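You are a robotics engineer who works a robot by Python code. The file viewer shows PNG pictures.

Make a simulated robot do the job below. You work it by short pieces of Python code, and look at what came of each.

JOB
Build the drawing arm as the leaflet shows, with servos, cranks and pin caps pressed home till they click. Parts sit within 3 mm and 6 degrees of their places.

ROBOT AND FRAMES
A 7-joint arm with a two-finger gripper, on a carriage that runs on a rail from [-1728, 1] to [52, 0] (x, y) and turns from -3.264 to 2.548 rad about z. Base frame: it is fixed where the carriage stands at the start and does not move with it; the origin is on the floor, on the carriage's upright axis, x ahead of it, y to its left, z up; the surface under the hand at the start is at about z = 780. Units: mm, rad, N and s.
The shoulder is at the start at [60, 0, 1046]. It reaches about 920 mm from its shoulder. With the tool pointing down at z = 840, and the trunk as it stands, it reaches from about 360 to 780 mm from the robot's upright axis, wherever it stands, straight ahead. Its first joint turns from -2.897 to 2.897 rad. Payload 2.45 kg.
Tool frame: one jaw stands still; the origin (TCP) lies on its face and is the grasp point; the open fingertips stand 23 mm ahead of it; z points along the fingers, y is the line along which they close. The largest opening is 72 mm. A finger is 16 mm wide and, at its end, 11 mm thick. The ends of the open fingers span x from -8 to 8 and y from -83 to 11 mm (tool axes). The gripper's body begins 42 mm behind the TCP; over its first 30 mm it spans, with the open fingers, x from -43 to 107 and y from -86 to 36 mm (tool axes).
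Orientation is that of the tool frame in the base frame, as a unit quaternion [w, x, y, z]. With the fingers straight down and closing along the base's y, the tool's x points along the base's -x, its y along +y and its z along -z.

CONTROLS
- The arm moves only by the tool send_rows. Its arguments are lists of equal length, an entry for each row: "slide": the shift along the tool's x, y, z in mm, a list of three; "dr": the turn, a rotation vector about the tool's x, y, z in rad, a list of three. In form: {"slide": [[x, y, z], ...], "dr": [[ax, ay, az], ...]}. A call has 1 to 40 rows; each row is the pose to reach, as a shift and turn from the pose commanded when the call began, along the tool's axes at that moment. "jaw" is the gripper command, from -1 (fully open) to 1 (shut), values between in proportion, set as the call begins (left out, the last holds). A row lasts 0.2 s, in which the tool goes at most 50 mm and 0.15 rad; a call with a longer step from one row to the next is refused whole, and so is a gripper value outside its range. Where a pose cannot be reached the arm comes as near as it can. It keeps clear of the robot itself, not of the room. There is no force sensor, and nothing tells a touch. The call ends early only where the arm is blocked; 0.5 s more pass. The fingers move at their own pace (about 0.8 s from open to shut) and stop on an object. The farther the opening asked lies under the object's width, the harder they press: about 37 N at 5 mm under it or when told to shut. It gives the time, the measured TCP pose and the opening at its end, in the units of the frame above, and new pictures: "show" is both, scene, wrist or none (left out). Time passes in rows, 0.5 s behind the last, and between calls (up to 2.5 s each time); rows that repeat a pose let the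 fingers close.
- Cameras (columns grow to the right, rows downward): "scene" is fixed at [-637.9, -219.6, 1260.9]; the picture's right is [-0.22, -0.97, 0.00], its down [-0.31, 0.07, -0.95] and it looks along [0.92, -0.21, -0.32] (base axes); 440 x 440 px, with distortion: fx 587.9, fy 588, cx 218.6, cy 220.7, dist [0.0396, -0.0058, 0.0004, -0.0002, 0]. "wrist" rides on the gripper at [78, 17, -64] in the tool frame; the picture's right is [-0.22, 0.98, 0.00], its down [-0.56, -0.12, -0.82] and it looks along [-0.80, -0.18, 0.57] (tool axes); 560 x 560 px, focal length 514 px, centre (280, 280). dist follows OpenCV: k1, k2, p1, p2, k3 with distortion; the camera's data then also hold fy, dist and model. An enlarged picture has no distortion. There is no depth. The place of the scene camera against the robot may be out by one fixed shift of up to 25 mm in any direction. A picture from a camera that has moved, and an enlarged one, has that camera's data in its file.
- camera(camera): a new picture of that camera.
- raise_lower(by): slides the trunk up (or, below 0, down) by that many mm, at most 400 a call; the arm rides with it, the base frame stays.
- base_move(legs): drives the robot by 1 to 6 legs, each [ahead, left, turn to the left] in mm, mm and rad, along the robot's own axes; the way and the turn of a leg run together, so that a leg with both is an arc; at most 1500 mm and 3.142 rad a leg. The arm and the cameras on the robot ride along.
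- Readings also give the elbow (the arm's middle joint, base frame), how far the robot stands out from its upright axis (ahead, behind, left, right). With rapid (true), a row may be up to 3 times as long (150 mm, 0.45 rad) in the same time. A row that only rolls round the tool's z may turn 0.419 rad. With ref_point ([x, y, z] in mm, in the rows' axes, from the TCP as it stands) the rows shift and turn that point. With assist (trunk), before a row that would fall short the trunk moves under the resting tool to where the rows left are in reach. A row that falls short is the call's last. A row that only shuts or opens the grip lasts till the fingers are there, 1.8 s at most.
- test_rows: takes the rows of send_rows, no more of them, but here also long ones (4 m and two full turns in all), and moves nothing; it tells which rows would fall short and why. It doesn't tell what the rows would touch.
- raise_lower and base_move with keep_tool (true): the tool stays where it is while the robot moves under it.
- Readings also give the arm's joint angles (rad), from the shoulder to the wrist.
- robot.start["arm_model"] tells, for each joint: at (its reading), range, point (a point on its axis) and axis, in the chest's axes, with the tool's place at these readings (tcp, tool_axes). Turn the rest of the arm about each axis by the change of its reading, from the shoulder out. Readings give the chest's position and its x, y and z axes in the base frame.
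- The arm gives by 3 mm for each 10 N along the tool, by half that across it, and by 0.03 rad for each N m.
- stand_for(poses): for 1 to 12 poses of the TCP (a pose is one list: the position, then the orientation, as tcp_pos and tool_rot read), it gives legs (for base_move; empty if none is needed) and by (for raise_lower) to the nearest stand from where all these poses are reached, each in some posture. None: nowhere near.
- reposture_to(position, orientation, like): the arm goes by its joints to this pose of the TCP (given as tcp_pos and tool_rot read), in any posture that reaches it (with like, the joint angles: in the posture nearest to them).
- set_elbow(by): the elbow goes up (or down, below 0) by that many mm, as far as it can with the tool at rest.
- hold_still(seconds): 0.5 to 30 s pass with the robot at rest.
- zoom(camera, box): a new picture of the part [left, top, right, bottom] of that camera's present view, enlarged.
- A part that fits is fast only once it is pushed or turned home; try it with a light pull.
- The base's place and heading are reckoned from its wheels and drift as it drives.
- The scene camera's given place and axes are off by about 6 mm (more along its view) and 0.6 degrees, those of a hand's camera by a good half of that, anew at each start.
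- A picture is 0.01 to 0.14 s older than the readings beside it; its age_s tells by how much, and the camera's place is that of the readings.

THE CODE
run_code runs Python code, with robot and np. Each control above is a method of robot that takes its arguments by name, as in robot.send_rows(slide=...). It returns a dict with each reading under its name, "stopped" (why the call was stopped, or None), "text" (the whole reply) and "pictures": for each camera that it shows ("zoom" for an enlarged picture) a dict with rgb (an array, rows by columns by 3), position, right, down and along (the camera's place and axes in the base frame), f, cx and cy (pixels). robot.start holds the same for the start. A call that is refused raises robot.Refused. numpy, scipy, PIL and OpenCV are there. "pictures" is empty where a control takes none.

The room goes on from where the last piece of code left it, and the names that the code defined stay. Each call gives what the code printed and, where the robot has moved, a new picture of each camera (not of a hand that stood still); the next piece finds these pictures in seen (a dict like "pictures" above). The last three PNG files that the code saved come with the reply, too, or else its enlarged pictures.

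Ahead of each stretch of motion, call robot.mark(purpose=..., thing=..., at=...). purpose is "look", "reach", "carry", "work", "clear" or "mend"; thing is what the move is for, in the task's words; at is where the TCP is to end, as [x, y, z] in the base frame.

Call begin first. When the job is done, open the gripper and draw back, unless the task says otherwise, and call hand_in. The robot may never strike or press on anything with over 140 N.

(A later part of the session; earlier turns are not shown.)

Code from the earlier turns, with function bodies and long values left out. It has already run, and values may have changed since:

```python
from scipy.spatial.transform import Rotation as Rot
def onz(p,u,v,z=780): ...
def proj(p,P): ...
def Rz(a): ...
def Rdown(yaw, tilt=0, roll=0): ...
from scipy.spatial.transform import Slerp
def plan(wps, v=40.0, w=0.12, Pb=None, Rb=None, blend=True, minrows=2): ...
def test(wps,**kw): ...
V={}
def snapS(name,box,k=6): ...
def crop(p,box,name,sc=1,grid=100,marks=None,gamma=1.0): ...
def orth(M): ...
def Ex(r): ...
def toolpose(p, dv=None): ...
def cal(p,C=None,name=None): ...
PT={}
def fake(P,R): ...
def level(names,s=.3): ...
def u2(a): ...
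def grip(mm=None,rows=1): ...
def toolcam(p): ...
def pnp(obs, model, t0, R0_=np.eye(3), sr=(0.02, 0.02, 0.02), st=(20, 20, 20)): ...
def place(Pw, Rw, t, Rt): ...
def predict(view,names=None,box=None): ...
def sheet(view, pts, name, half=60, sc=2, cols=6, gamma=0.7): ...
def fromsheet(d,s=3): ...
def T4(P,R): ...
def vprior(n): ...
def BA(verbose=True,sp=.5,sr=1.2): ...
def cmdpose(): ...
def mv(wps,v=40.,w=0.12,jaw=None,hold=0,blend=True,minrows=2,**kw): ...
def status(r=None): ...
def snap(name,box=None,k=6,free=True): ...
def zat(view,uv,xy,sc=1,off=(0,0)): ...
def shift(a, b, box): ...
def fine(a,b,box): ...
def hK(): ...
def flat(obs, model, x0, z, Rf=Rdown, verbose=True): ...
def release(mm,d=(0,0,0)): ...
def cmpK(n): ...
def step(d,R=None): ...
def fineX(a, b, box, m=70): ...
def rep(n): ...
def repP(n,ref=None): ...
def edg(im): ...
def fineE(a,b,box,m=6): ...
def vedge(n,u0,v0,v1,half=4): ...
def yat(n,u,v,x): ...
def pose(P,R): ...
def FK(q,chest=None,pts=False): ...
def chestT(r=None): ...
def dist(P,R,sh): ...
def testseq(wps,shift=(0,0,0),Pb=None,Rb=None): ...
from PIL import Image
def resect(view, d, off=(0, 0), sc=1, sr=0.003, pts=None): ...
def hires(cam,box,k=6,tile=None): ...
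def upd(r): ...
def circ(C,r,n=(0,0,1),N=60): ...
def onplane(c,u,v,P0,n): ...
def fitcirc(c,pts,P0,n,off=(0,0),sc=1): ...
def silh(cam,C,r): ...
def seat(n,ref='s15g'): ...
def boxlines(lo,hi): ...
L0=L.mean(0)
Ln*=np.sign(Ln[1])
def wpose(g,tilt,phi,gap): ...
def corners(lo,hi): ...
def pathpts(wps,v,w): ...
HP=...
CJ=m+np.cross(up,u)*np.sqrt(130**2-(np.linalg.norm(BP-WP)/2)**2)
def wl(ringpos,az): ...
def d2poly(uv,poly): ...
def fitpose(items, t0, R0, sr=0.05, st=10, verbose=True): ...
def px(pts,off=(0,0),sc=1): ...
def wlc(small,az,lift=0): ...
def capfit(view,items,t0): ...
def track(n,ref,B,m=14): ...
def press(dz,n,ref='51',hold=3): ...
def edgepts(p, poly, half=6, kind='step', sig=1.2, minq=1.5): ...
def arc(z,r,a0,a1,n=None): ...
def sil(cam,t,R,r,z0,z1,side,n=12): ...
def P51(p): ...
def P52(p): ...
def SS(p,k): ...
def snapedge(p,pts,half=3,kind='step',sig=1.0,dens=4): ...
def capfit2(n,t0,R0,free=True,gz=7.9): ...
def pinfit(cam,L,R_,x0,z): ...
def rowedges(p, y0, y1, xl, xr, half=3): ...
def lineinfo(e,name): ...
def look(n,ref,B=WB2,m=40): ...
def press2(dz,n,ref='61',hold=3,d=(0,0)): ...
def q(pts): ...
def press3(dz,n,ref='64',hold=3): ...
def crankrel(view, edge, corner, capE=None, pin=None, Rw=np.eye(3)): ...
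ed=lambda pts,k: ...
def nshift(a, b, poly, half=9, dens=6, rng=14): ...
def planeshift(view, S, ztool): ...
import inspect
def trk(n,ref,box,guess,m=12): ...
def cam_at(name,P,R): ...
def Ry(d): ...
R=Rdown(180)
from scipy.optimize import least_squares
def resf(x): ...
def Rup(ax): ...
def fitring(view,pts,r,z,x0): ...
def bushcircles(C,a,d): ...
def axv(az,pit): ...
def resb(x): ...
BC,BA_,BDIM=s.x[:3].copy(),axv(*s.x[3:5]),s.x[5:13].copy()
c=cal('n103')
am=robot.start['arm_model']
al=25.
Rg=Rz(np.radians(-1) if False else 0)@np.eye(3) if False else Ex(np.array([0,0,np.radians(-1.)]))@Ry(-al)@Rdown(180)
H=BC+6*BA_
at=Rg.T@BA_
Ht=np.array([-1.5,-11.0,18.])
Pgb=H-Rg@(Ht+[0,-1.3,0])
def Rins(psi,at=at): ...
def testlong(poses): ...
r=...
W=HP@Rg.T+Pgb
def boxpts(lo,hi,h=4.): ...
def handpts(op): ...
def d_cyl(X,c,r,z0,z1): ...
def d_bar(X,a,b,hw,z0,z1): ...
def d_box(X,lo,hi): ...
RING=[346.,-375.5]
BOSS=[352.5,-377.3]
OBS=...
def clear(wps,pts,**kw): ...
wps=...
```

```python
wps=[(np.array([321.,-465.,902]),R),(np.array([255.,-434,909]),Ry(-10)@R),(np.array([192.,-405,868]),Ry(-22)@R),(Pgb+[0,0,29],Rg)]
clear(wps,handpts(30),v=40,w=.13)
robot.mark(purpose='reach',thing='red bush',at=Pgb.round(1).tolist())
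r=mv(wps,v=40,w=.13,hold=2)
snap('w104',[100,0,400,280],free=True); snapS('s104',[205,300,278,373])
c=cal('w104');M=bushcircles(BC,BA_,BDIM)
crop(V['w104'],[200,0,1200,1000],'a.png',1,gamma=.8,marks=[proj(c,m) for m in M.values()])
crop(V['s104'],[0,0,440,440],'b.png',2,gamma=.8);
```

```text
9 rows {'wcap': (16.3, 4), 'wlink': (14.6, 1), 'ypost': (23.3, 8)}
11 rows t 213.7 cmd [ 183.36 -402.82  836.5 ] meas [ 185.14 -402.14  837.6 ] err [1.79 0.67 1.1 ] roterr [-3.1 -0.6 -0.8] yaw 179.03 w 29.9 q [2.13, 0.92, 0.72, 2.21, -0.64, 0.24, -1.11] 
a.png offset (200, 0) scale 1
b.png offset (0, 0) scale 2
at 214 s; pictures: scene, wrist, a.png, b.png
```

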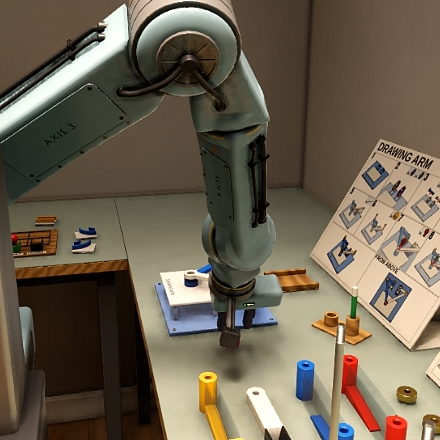

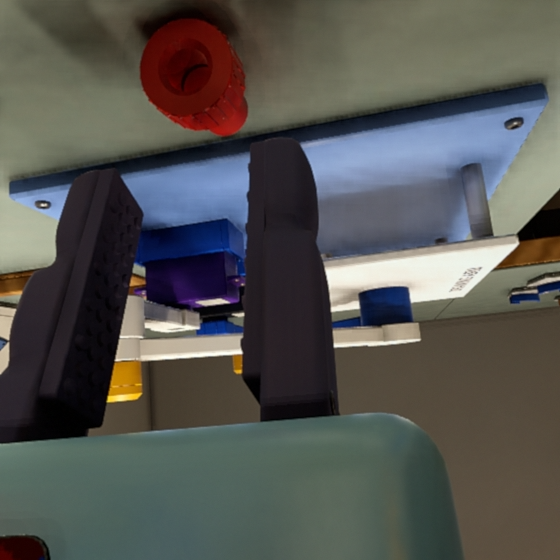

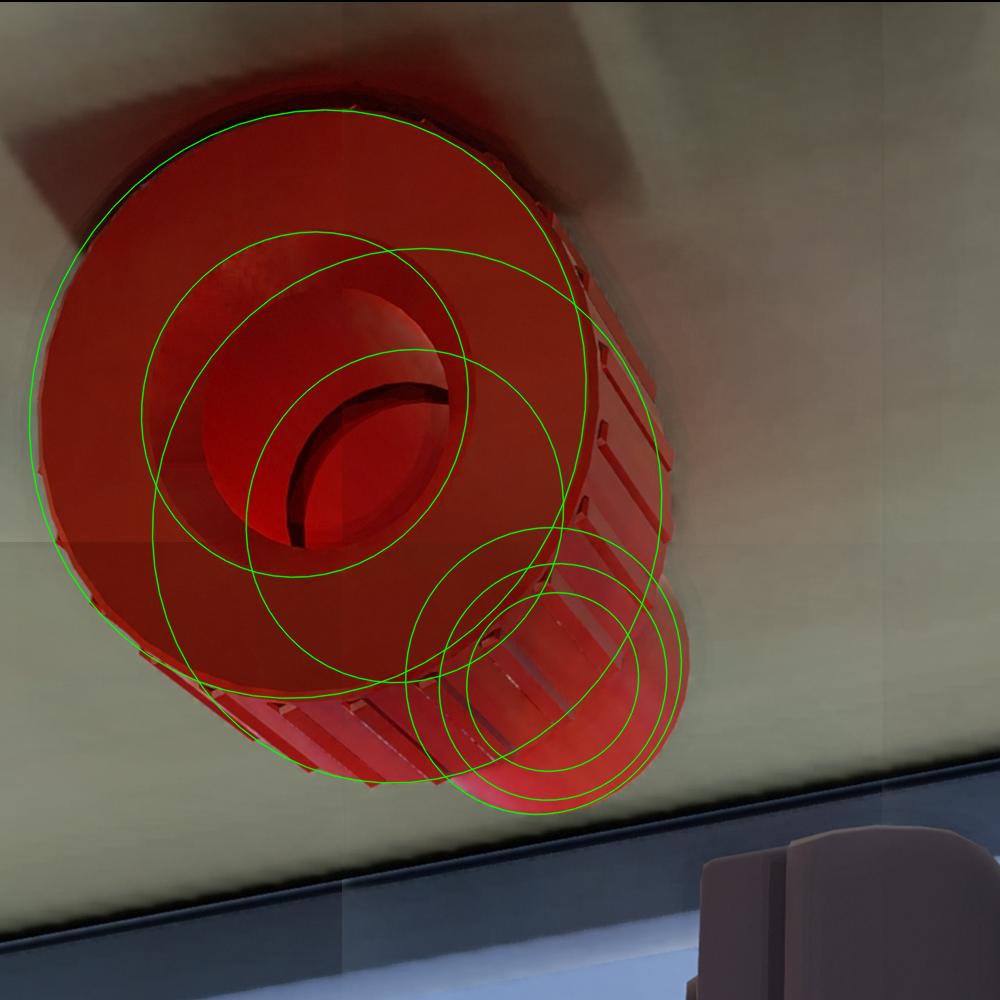

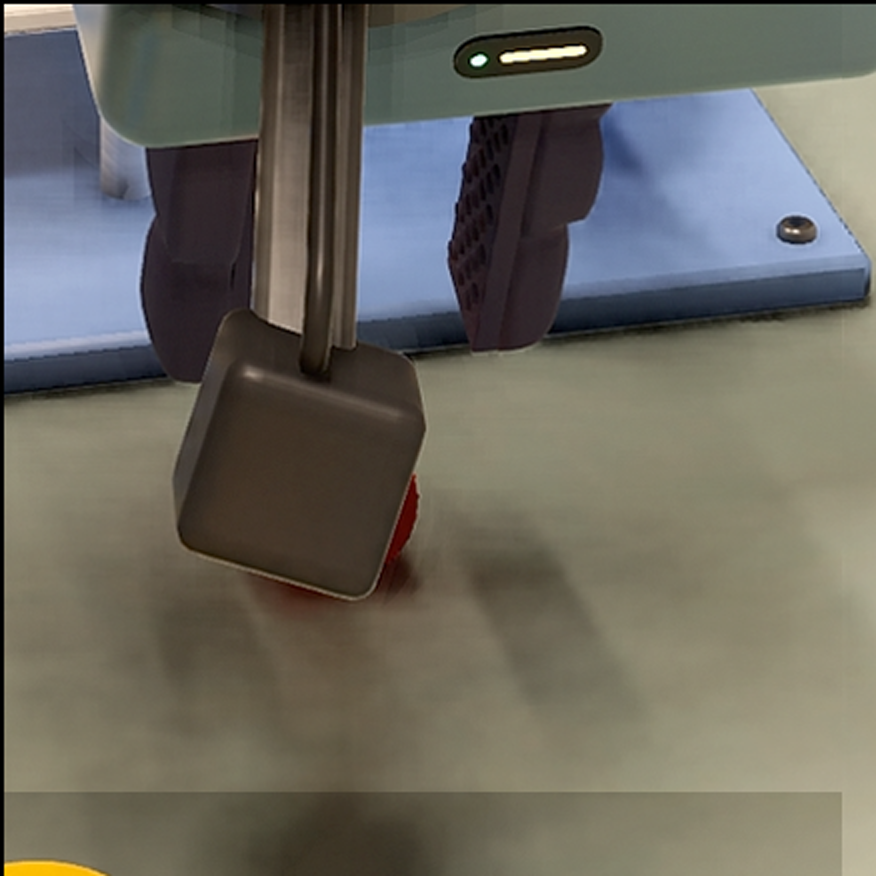

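```python
Pc,Rc=cmdpose();print(c['P'],Pc)
corr=(Pc-c['P']);print(corr)
Pt=Pgb+corr*np.array([.7,1,.7])+[0,0.35,0]
wps=[(Pt+[0,0,14],Rg),(Pt,Rg)]
clear(wps,handpts(30),v=14)
r=mv(wps,v=14,hold=2)
snap('w105',[100,0,400,280],free=True); snapS('s105',[205,300,278,373])
c=cal('w105');print(c['P'])
crop(V['w105'],[100,500,1200,1600],'a.png',1,gamma=.7,marks=[proj(c,m) for m in (M['top'],M['mouth'],M['und'])])
crop(V['s105'],[0,0,440,440],'b.png',2,gamma=.8);
```

```text
[ 184.55 -402.37  837.23] [ 183.36 -402.82  836.5 ]
[-1.19 -0.45 -0.73]
4 rows {'table': (1.7, 3), 'ypost': (14.8, 3), 'wpost': (15.7, 3)}
6 rows t 215.0 cmd [ 182.52 -402.92  806.99] meas [ 182.89 -402.29  807.18] err [0.37 0.63 0.2 ] roterr [-5.9  0.3 -0. ] yaw 179.16 w 29.9 q [2.09, 0.97, 0.64, 2.2, -0.65, 0.17, -1.1] 
[ 182.77 -402.5   807.12]
a.png offset (100, 500) scale 1
b.png offset (0, 0) scale 2
at 215 s; pictures: scene, wrist, a.png, b.png
```

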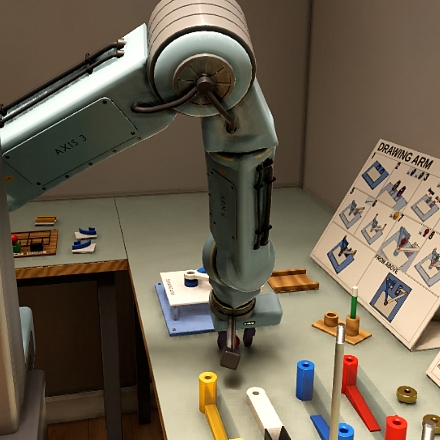

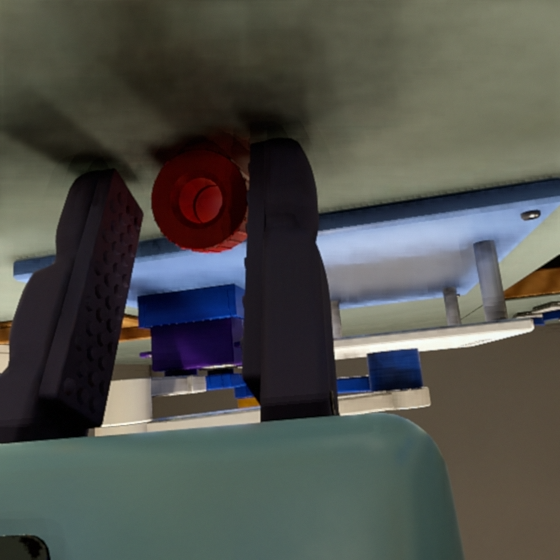

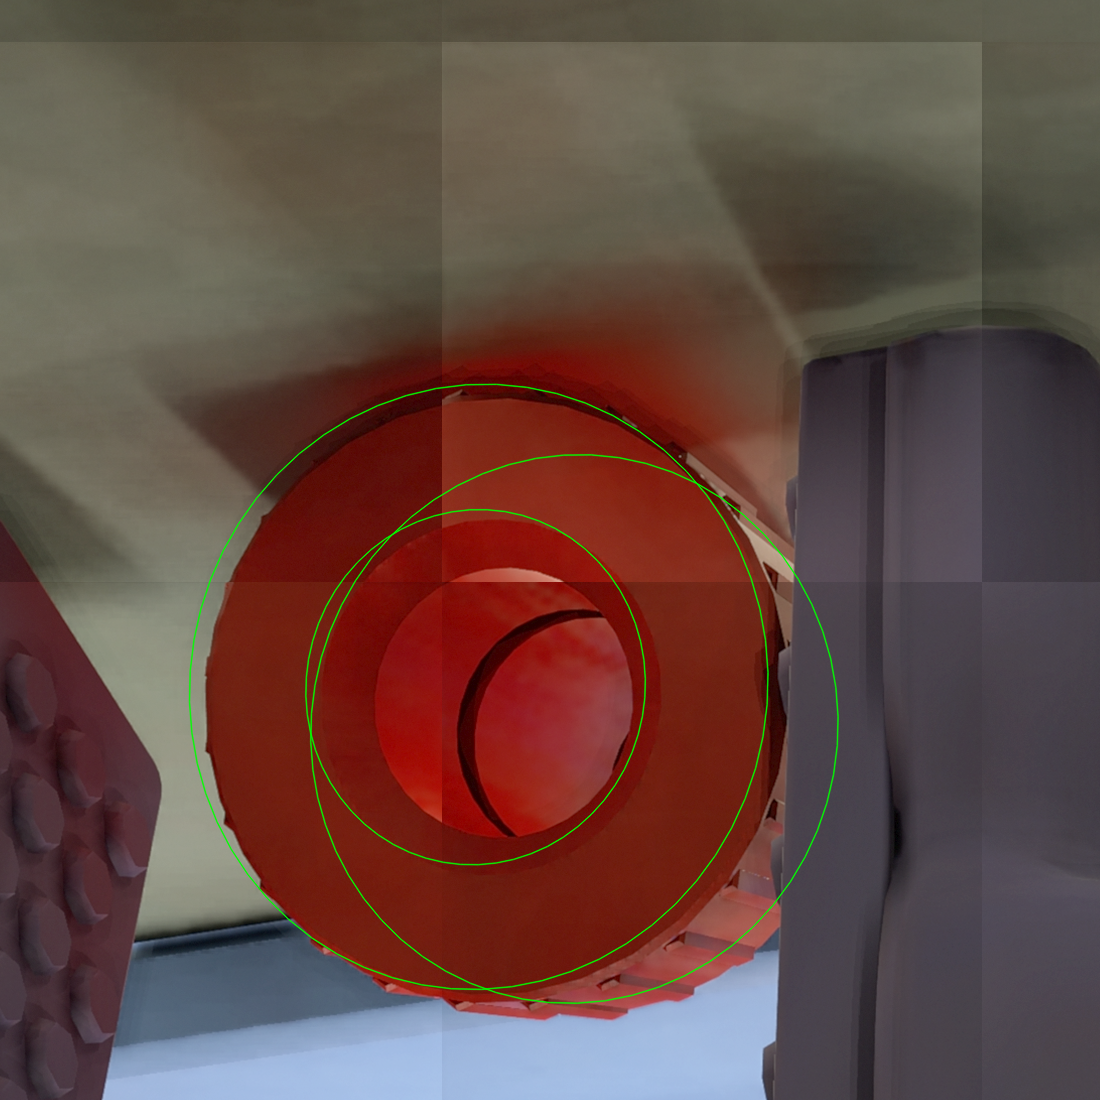

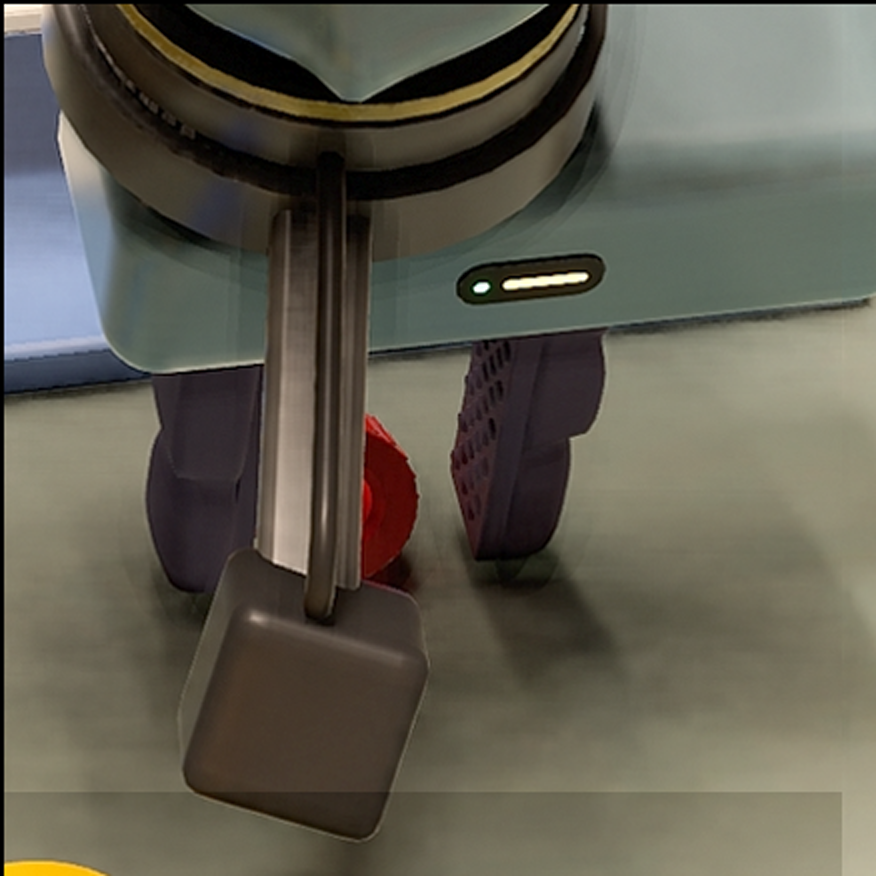

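```python
grip(None,1)
snap('w106',[100,0,400,280],free=True)
Ht=np.array([-2.1,-10.8,17.5]); Ri=Rins(0)
def bushpts(Ht,at):
    T=Ht-6*at
    return np.vstack([circ(T+at*s_,r_,at,24) for s_,r_ in ((0,11),(6,11),(12,11),(17,7),(22,7),(27,7),(32.3,7),(34,5.8))])
Pc,Rc=cmdpose()
def Ptip(tip,Rm,Ht=None,at_=None):
    Ht=globals()['Ht'] if Ht is None else Ht; at_=at if at_ is None else at_
    return np.array(tip,float)-Rm@(Ht+28*at_)
Ph=Ptip((379.5,-353.5,860),Ri);print(Ph)
wps=[(Pc+[0,0,45],Rc),(np.array([235.,-385,905]),Ry(2)@R),(np.array([330.,-355,915]),Ry(38)@R),(Ph,Ri)]
clear(wps,np.vstack([handpts(22),bushpts(Ht,at)]),v=40,w=.13);test(wps)
crop(V['w106'],[100,500,1200,1600],'a.png',1,gamma=.7);
```

```text
t 215.8 cmd [ 182.52 -402.92  806.99] meas [ 182.89 -402.24  807.18] err [0.36 0.68 0.19] roterr [-5.9  0.4  0. ] yaw 179.16 w 20.5 q [2.09, 0.97, 0.64, 2.2, -0.65, 0.17, -1.1] 
[ 392.56 -342.71  899.85]
14 rows {'wlink': (17.2, 11), 'blink': (24.2, 12), 'ring': (15.0, 12), 'boss': (21.6, 12), 'table': (2.3, 0), 'ypost': (15.1, 0), 'wpost': (17.2, 0)}
15 every row is in reach
a.png offset (100, 500) scale 1
at 216 s; pictures: scene, wrist, a.png
```

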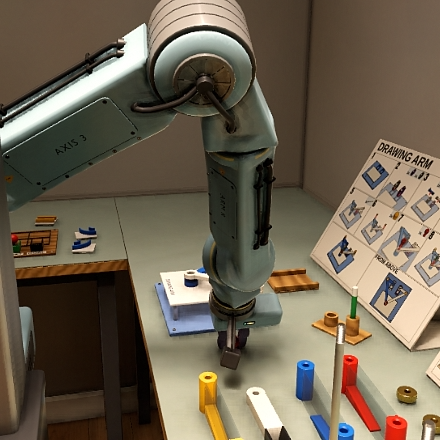

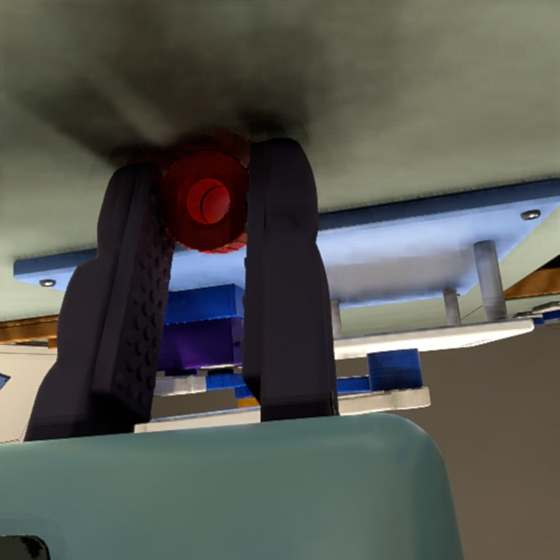

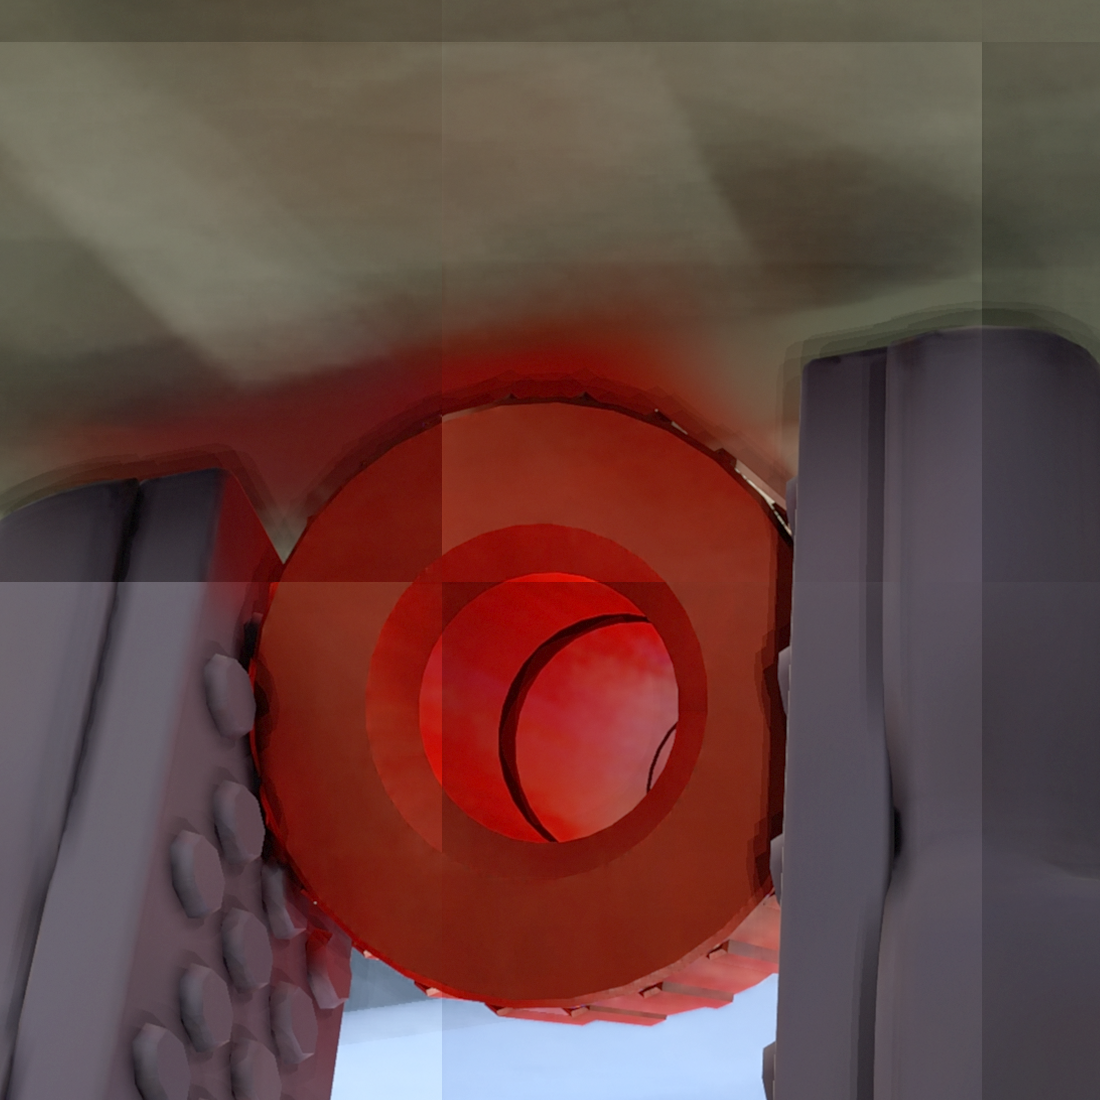

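```python
robot.mark(purpose='carry',thing='red bush',at=Ptip((CJ[0],CJ[1],833),Ri).round(1).tolist())
r=mv(wps,v=40,w=.13,hold=3)
snap('w107',[0,0,560,330],free=True); snapS('t107',[165,215,290,325])
crop(V['w107'],[0,0,3360,1980],'a.png',.45,gamma=.8)
crop(V['t107'],[0,0,750,660],'b.png',1.6,gamma=.8);
print(trk('w107','w106',[470,1020,800,1380],(600,0),m=15))
```

```text
17 rows t 219.3 cmd [ 392.56 -342.71  899.85] meas [ 392.72 -341.33  900.03] err [0.16 1.38 0.18] roterr [-1.2 -1.9  0.8] yaw -179.97 w 20.5 q [0.75, 0.93, 0.12, 1.66, -1.14, 1.75, -0.82] 
a.png offset (0, 0) scale 0.45
b.png offset (0, 0) scale 1.6
[585.   15.   -0.2]
at 219 s; pictures: scene, wrist, a.png, b.png
```

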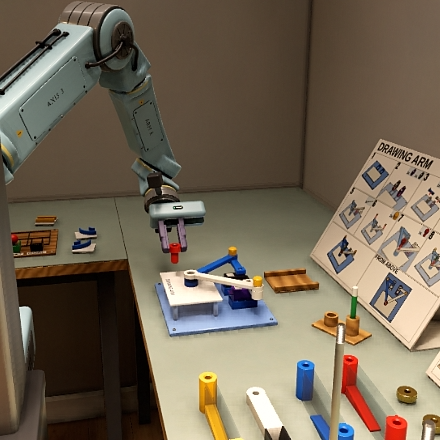

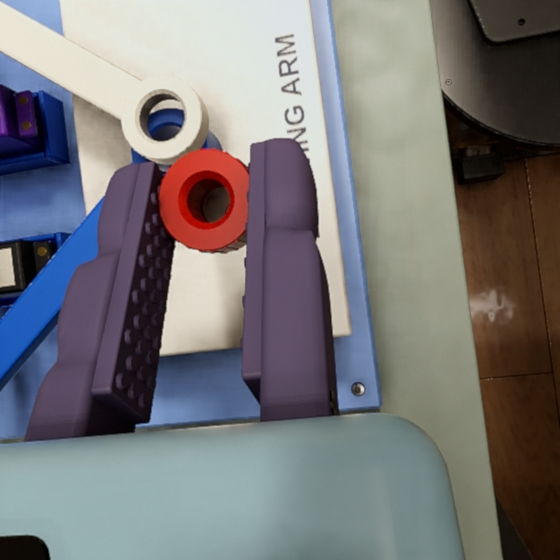

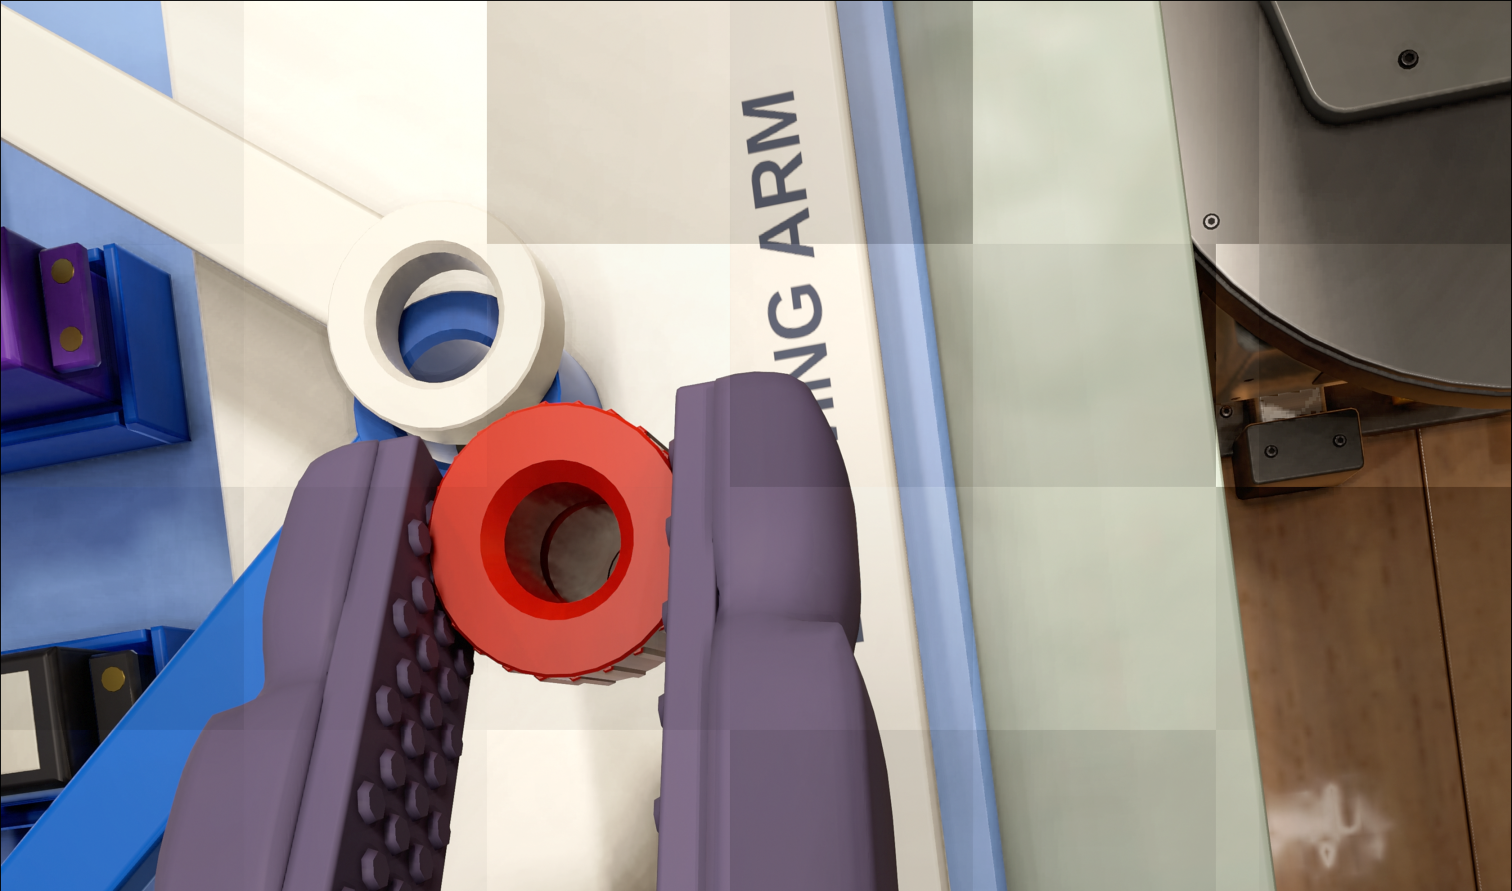

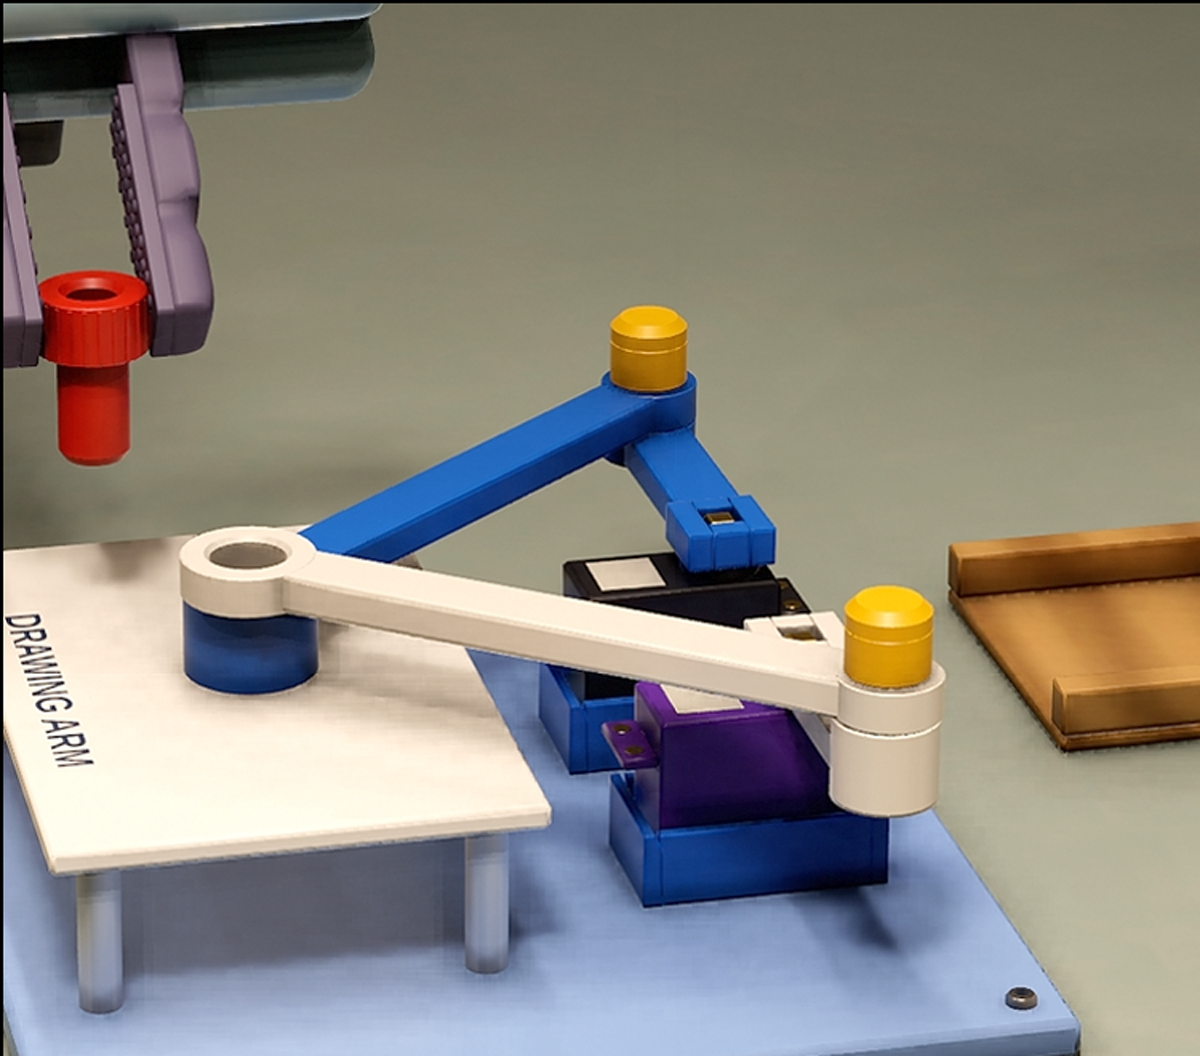

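```python
snap('w107f',[0,0,560,460],free=True)
crop(V['w107f'],[680,400,1400,1100],'a.png',1.6,gamma=1.3)
crop(V['w107f'],[920,860,1540,1560],'b.png',1.6,gamma=.6)
c=cal('w107f');print(c['P'])
keys=['Pd1','Pd2','Kd1','Kd2','papFL','papFR','papNL','papNR','scrNL','scrFR','scrNR','Kl1','Kl2','Kl3','Kl4','PtFL','PtNL','BtNL','BtFL']
for k in keys: print(k,PT[k].round(1),proj(c,PT[k]).round(0))
crop(V['w107f'],[0,0,2400,2760],'c.png',.45,gamma=.8,marks=[proj(c,PT[k]) for k in keys]);
```

```text
a.png offset (680, 400) scale 1.6
b.png offset (920, 860) scale 1.6
[ 392.67 -341.79  899.97]
Pd1 [ 326.5 -443.7  816.9] [165. 767.]
Pd2 [ 316.5 -443.8  816.8] [145. 617.]
Kd1 [ 386.5 -443.7  816.7] [ 280. 1674.]
Kd2 [ 376.5 -443.8  816.7] [ 261. 1523.]
papFL [ 421.5 -328.2  823.8] [2112. 2028.]
papFR [ 420.3 -418.8  824.1] [ 639. 2167.]
papNL [ 281.4 -327.5  823.6] [1808. -407.]
papNR [ 281.6 -418.6  823.4] [368. -48.]
scrNL [ 255.2 -329.4  790. ] [1794. -458.]
scrFR [ 447.3 -501.8  789.9] [ -85. 2548.]
scrNR [ 255.4 -501.5  790.1] [-391.   86.]
Kl1 [ 388.5 -451.7  824.3] [  97. 1722.]
Kl2 [ 388.3 -464.6  824.4] [ -83. 1746.]
Kl3 [ 374.4 -464.5  824.4] [-108. 1530.]
Kl4 [ 374.4 -451.5  824.3] [  72. 1503.]
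PtFL [ 335.2 -443.5  803.2] [311. 944.]
PtNL [ 307.4 -443.6  803. ] [261. 552.]
BtNL [ 367.4 -443.7  803.2] [ 366. 1400.]
BtFL [ 395.2 -443.6  803.2] [ 417. 1796.]
c.png offset (0, 0) scale 0.45
at 219 s; pictures: a.png, b.png, c.png
```

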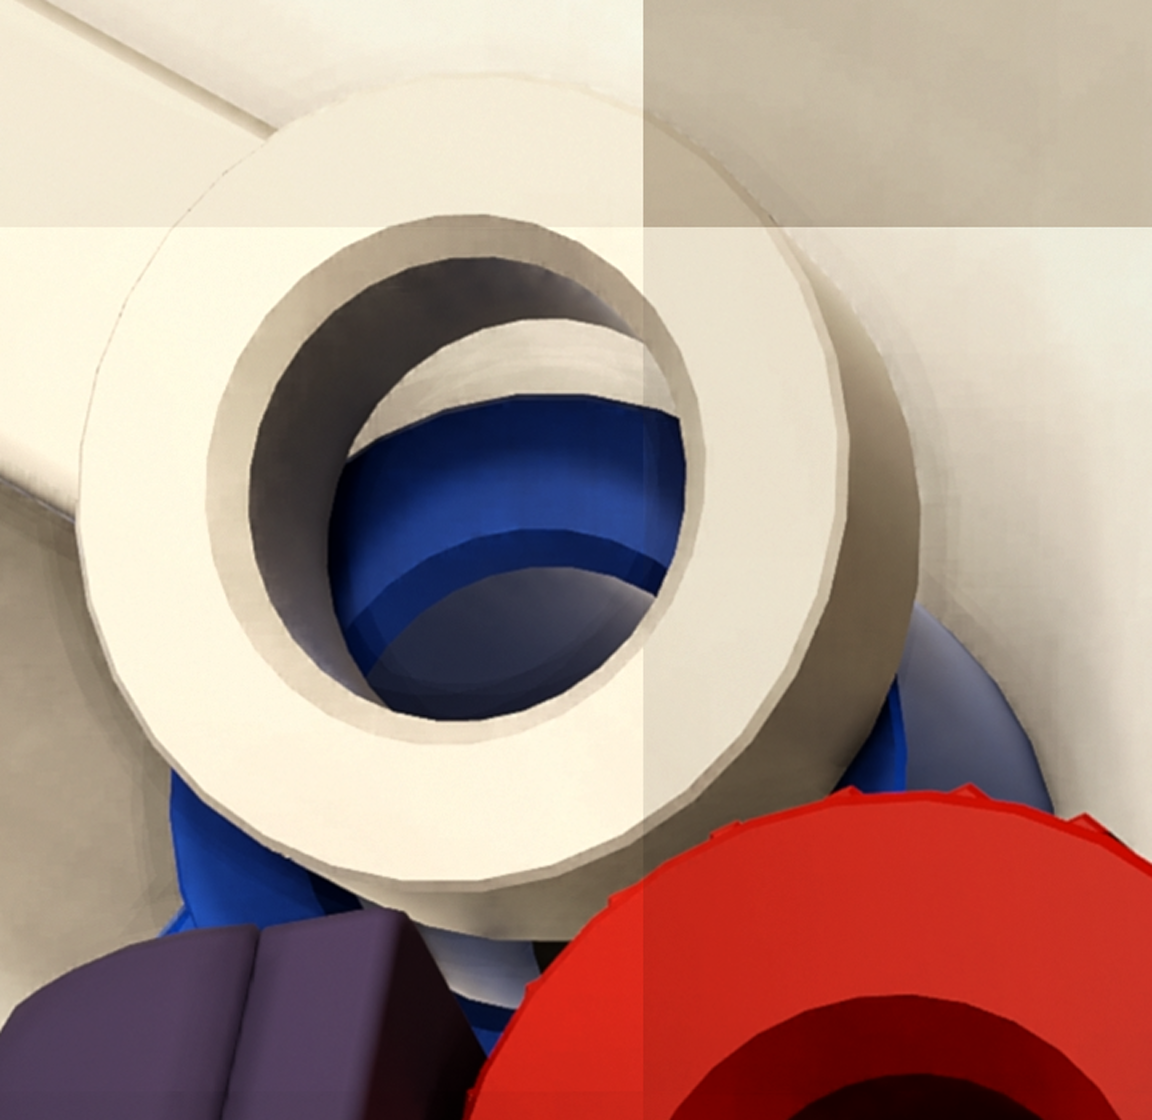

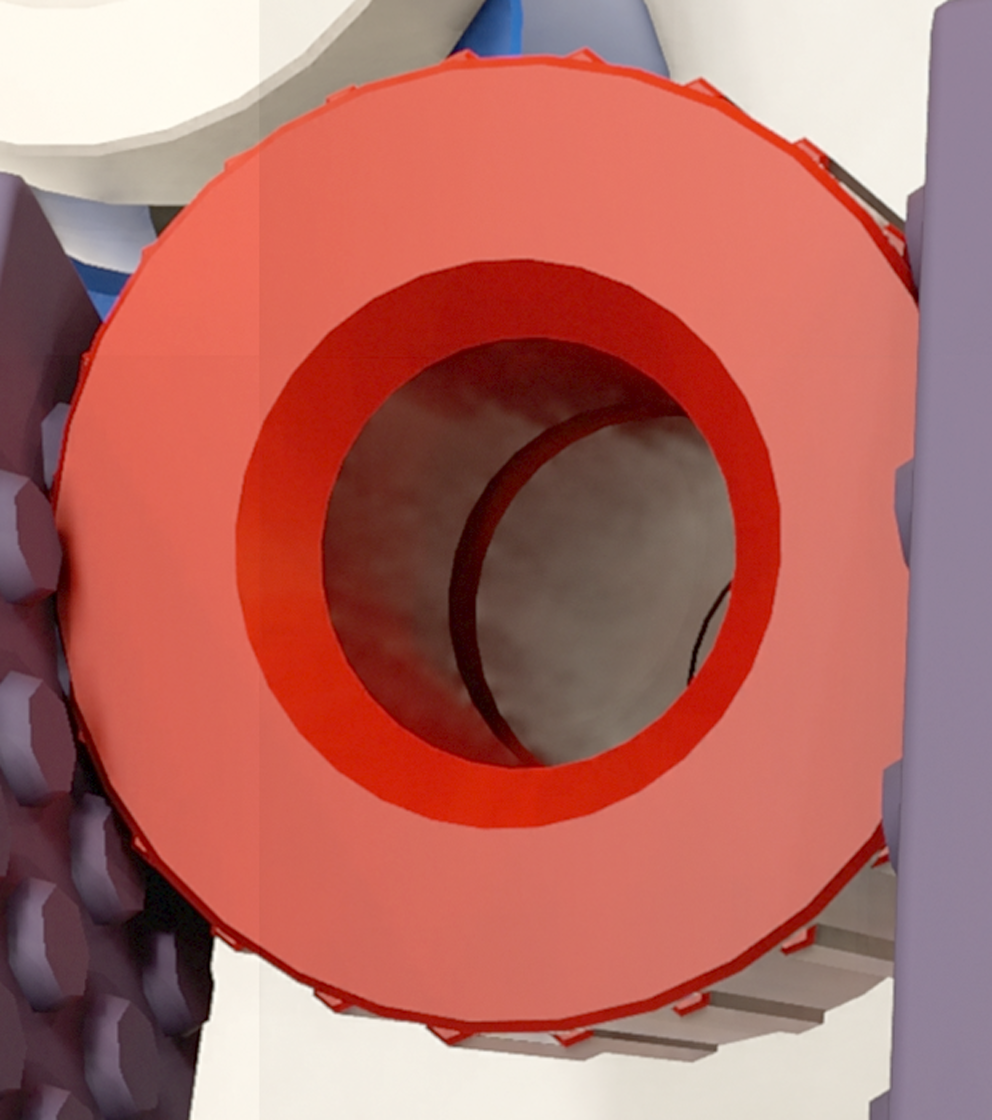

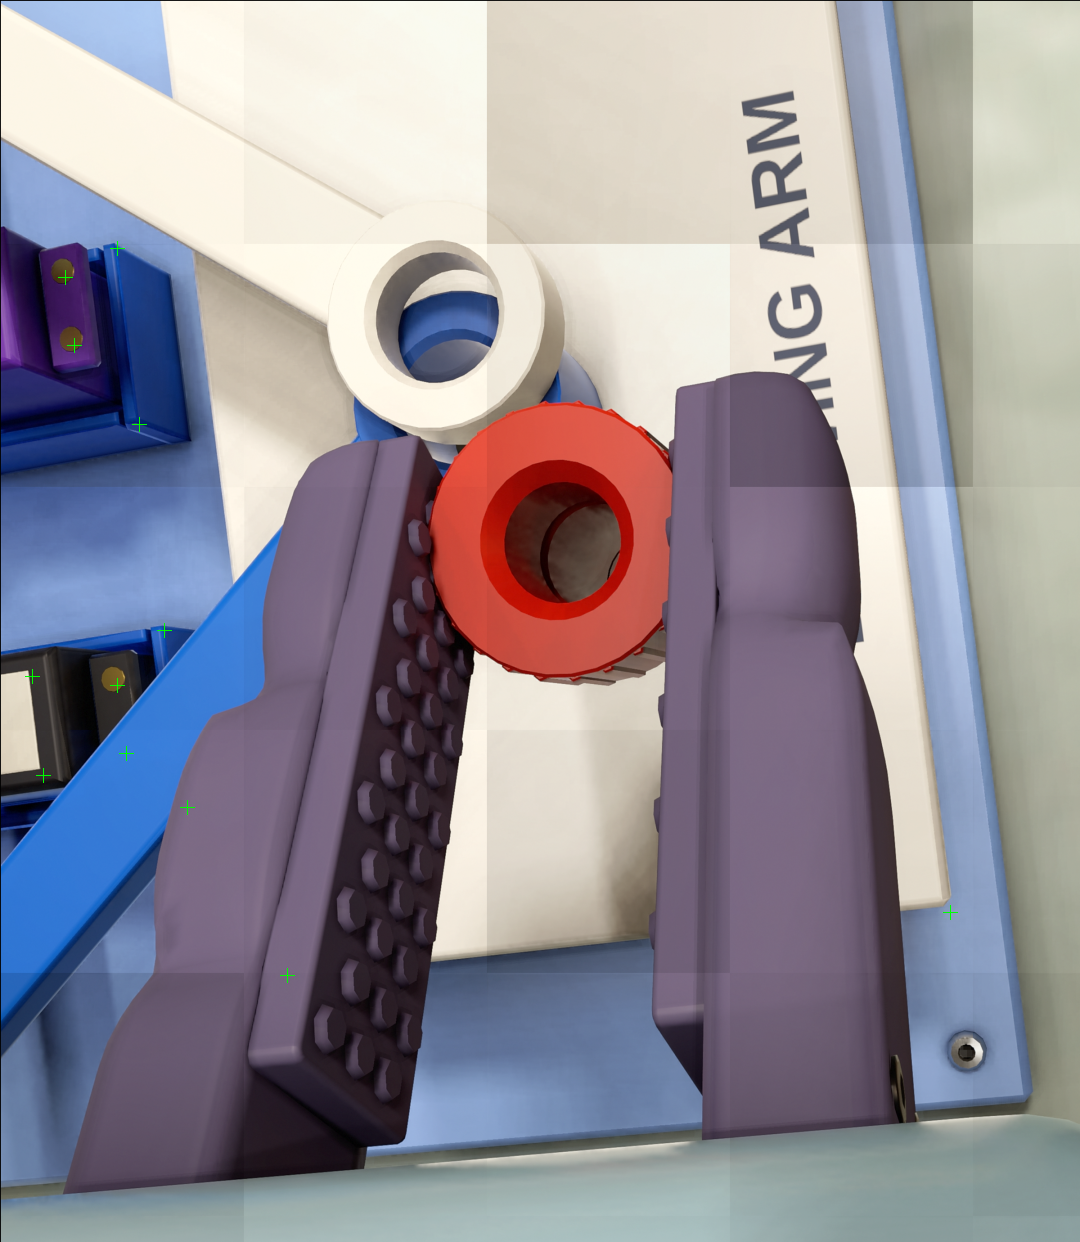

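```python
def camx(view,x):
    c=cal(view);q=dict(c);Rr=Ex(x[3:]);q['position']=c['P']+x[:3]+Rr@(c['position']-c['P'])
    for k in('right','down','along'):q[k]=Rr@c[k]
    q['P']=c['P']+x[:3];q['R']=Rr@c['R'];return q
x=resect('w107f',{'Pd1':(71,339),'Pd2':(62.5,271),'Kd2':(113,679),'Kl4':(29,670),'Kl1':(39,769),'papFL':(946,903)},sc=.45)
c7=camx('w107f',x)
def fitc(c,pts,r,z,x0,fr=False):
    f=lambda x:[d2poly(p,proj(c,circ((x[0],x[1],z),x[2] if fr else r))) for p in pts]
    s=least_squares(f,list(x0)+([r] if fr else []));return s.x.round(2),round(np.abs(s.fun).mean(),2)
o=(680,400);k=1.6
print('ring chamfer',fitc(c7,px([(207,490),(225,390),(290,285),(380,228),(475,214),(560,237),(650,310),(695,400),(705,480),(680,590),(610,680),(520,735),(440,745),(350,718),(270,650),(222,570)],o,k),8.4,851.3,(346,-375),True))
print('ring hole',fitc(c7,px([(249,495),(265,405),(320,320),(400,268),(480,257),(570,283),(640,335),(685,450),(675,550),(610,655),(530,708),(455,721),(380,705),(300,645),(262,570)],o,k),7.33,850.3,(346,-375),True))
print('ring hole bottom',fitc(c7,px([(328,550),(345,460),(400,380),(470,332),(550,318),(630,335),(345,640),(385,705)],o,k),7.33,843.3,(346,-375),True))
print('ring outer',fitc(c7,px([(80,480),(100,350),(190,210),(480,72),(720,165),(825,320),(848,450),(830,590),(755,740),(640,835),(480,890),(340,878),(200,795),(110,670)],o,k),13,851.0,(346,-375),True))
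print('boss outer',fitc(c7,px([(350,458),(430,417),(520,394),(600,395),(678,415),(899,690),(906,780),(170,800),(183,895)],o,k),13,843.0,(352,-377),True))
print('boss chamfer',fitc(c7,px([(350,622),(400,575),(470,540),(540,529),(600,537),(665,565),(480,1028),(503,1031)],o,k),8.4,843.3,(352,-377),True))
print('boss hole',fitc(c7,px([(368,675),(420,615),(490,576),(555,566),(610,576),(655,597),(460,993),(510,1008)],o,k),7.33,842.3,(352,-377),True))
# bush in the tool frame
o=(920,860)
BP=dict(mouth=[(236,540),(252,440),(320,335),(420,272),(520,259),(620,282),(710,355),(768,460),(780,540),(755,660),(690,750),(600,812),(500,828),(400,805),(310,735),(255,640)],
 btop=[(322,555),(340,465),(400,382),(470,345),(530,337),(610,355),(685,415),(730,500),(735,570),(705,665),(640,735),(540,768),(450,752),(375,695),(335,625)],
 seam=[(448,600),(465,525),(520,455),(590,412),(660,400),(462,680),(520,760)],seam2=[(476,610),(493,535),(545,467),(615,425),(685,415),(492,695),(543,763)],
 far=[(730,585),(703,620),(691,675)],
 top=[(60,560),(85,385),(170,235),(320,110),(520,66),(690,105),(850,215),(880,830),(790,925),(660,997),(510,1021),(350,990),(200,895),(95,740)])
ct=toolcam('w107f')
def resB(x):
    C=x[:3];a=Ex(np.array([x[3],x[4],0]))@np.array([0,0,1.]);a=Ry(-54.7)@a
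    rm,rb,db,ds,ds2,rtop=x[5:11]
    M=dict(mouth=circ(C,rm,a),btop=circ(C+a*db,rb,a),seam=circ(C+a*ds,rb,a),seam2=circ(C+a*ds2,rb,a),far=circ(C+a*32.3,rb,a),top=circ(C,rtop,a));o_=[]
    for k_,pts in BP.items():
        uv=proj(ct,M[k_]);o_+=[d2poly(p,uv)/1.2 for p in px(pts,o,1.6)]
    return np.array(o_+[(rtop-10.7)/.1,(db-1.5)/.5,(ds2-12)/1.,x[3]/.02,x[4]/.02,(C[1]+10.5)/.3])
s=least_squares(resB,[2.8,-10.6,14,0,0,6.4,4.9,1.5,10,12,10.7],loss='soft_l1',x_scale=[1,1,1,.02,.02,1,1,1,1,1,1])
print(s.x[:3],np.degrees(s.x[3:5]),s.x[5:],np.abs(s.fun).mean())
aT=Ry(-54.7)@Ex(np.array([s.x[3],s.x[4],0]))@np.array([0,0,1.]);CT=s.x[:3].copy();print('axis world',c7['R']@aT,'top world',c7['P']+c7['R']@CT,'tip world',c7['P']+c7['R']@(CT+34*aT),'expected top in tool',Ht-6*at)
cs=cal('t107');Mb=bushcircles(c7['P']+c7['R']@CT,c7['R']@aT,[11,12,6.95,34,1.7,5.8,4.9,6.4])
crop(V['t107'],[0,140,140,320],'a.png',6,gamma=.8,marks=[proj(cs,Mb[k_]) for k_ in('top','und','ch','tip','mouth')]);
```

```text
shift [ 1.32  0.37 -0.01] rot mrad [ 0.52  1.86 -1.32] sd [0.26 0.26 0.4 ] [2.96 2.49 1.15] 
res [-1.  0. -2.  1.  2. -0. -1. -1.  2. -2.  0.  2.]
true tool [ 393.99 -341.42  899.95] yaw -179.93130392549432
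ring chamfer (array([ 345.97, -375.31,    8.34]), np.float64(1.8))
ring hole (array([ 345.97, -375.36,    7.39]), np.float64(0.92))
ring hole bottom (array([ 345.62, -375.68,    7.47]), np.float64(0.39))
ring outer (array([ 346.03, -375.34,   12.99]), np.float64(0.86))
boss outer (array([ 353.44, -376.99,   12.98]), np.float64(0.54))
boss chamfer (array([ 353.42, -377.04,    8.39]), np.float64(0.36))
boss hole (array([ 353.44, -376.98,    7.41]), np.float64(0.28))
[  2.04 -10.37  14.05] [-0.02  0.4 ] [ 6.36  4.9   1.54 10.61 12.78 10.7 ] 0.981153755463856
axis world [-0.01  0.   -1.  ] top world [ 381.34 -351.79  893.49] tip world [ 381.1  -351.74  859.49] expected top in tool [  2.79 -10.79  14.03]
a.png offset (0, 140) scale 6
at 219 s; pictures: a.png
```

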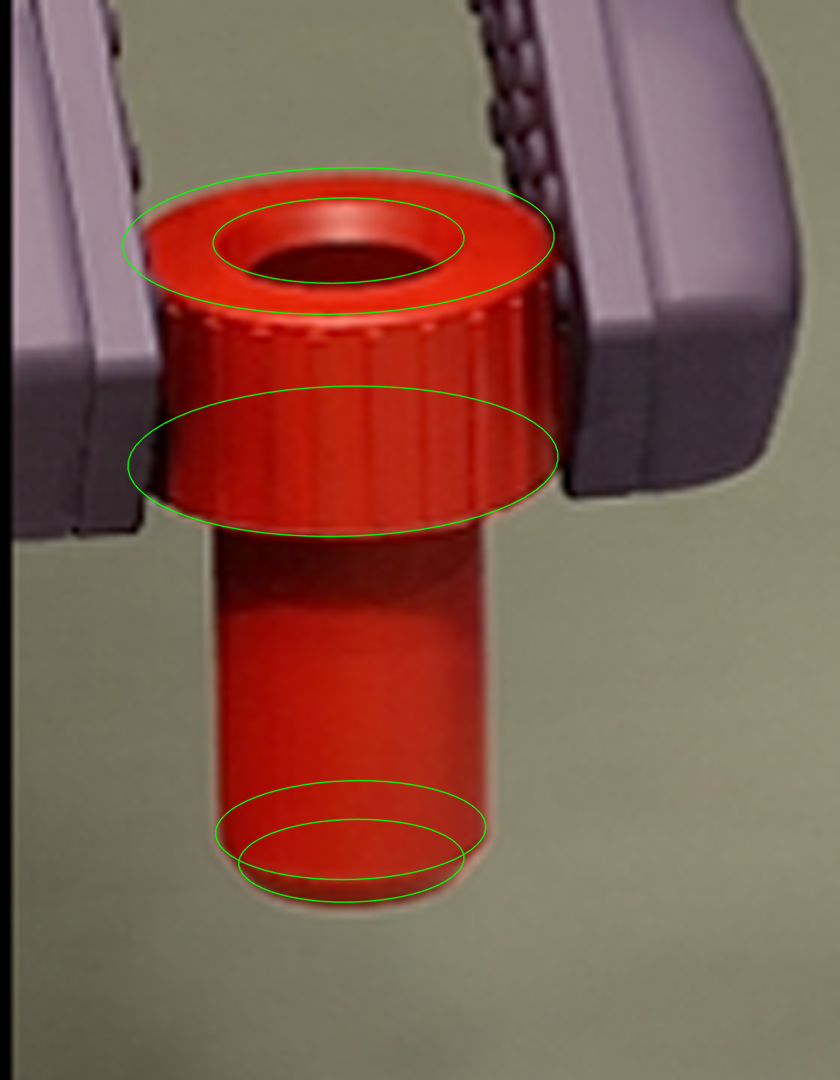

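```python
Pc,Rc=cmdpose()
TIPOFF=np.array([381.1,-351.8,859.2])-Pc      # true tip = commanded TCP + this
def Pb_(tip): return np.array(tip,float)-TIPOFF
robot.mark(purpose='work',thing='blue link (line its boss up for the red bush)',at=Pb_((366.07,-366.1,837)).round(1).tolist())
r=mv([(Pb_((375.5,-358,842)),Rc),(Pb_((371,-361.9,837)),Rc)],v=14,hold=0)
r=mv([(Pb_((366.07,-366.1,837)),Rc)],v=2.5,hold=2)
snap('w108',[0,0,400,330],free=True); snapS('t108',[165,215,290,325])
crop(V['w108'],[0,0,2400,1980],'a.png',.55,gamma=1.0)
a=crop(V['t107'],[40,230,260,450],None,3,gamma=.9);b=crop(V['t108'],[40,230,260,450],None,3,gamma=.9);Image.fromarray(np.hstack([a,b])).save('b.png')
```

```text
4 rows t 220.4 cmd [ 382.46 -352.81  877.65] meas [ 381.89 -352.63  878.18] err [-0.58  0.18  0.53] roterr [-0.2  1.   1.1] yaw -179.87 w 20.5 q [0.77, 0.97, 0.11, 1.66, -1.14, 1.7, -0.78] 
7 rows t 221.9 cmd [ 377.53 -357.01  877.65] meas [ 376.47 -356.93  877.63] err [-1.06  0.08 -0.02] roterr [-1.3 -0.9  0.9] yaw -179.97 w 20.5 q [0.78, 0.97, 0.1, 1.66, -1.15, 1.69, -0.79] 
a.png offset (0, 0) scale 0.55
None offset (40, 230) scale 3
None offset (40, 230) scale 3
at 222 s; pictures: scene, wrist, a.png, b.png
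```

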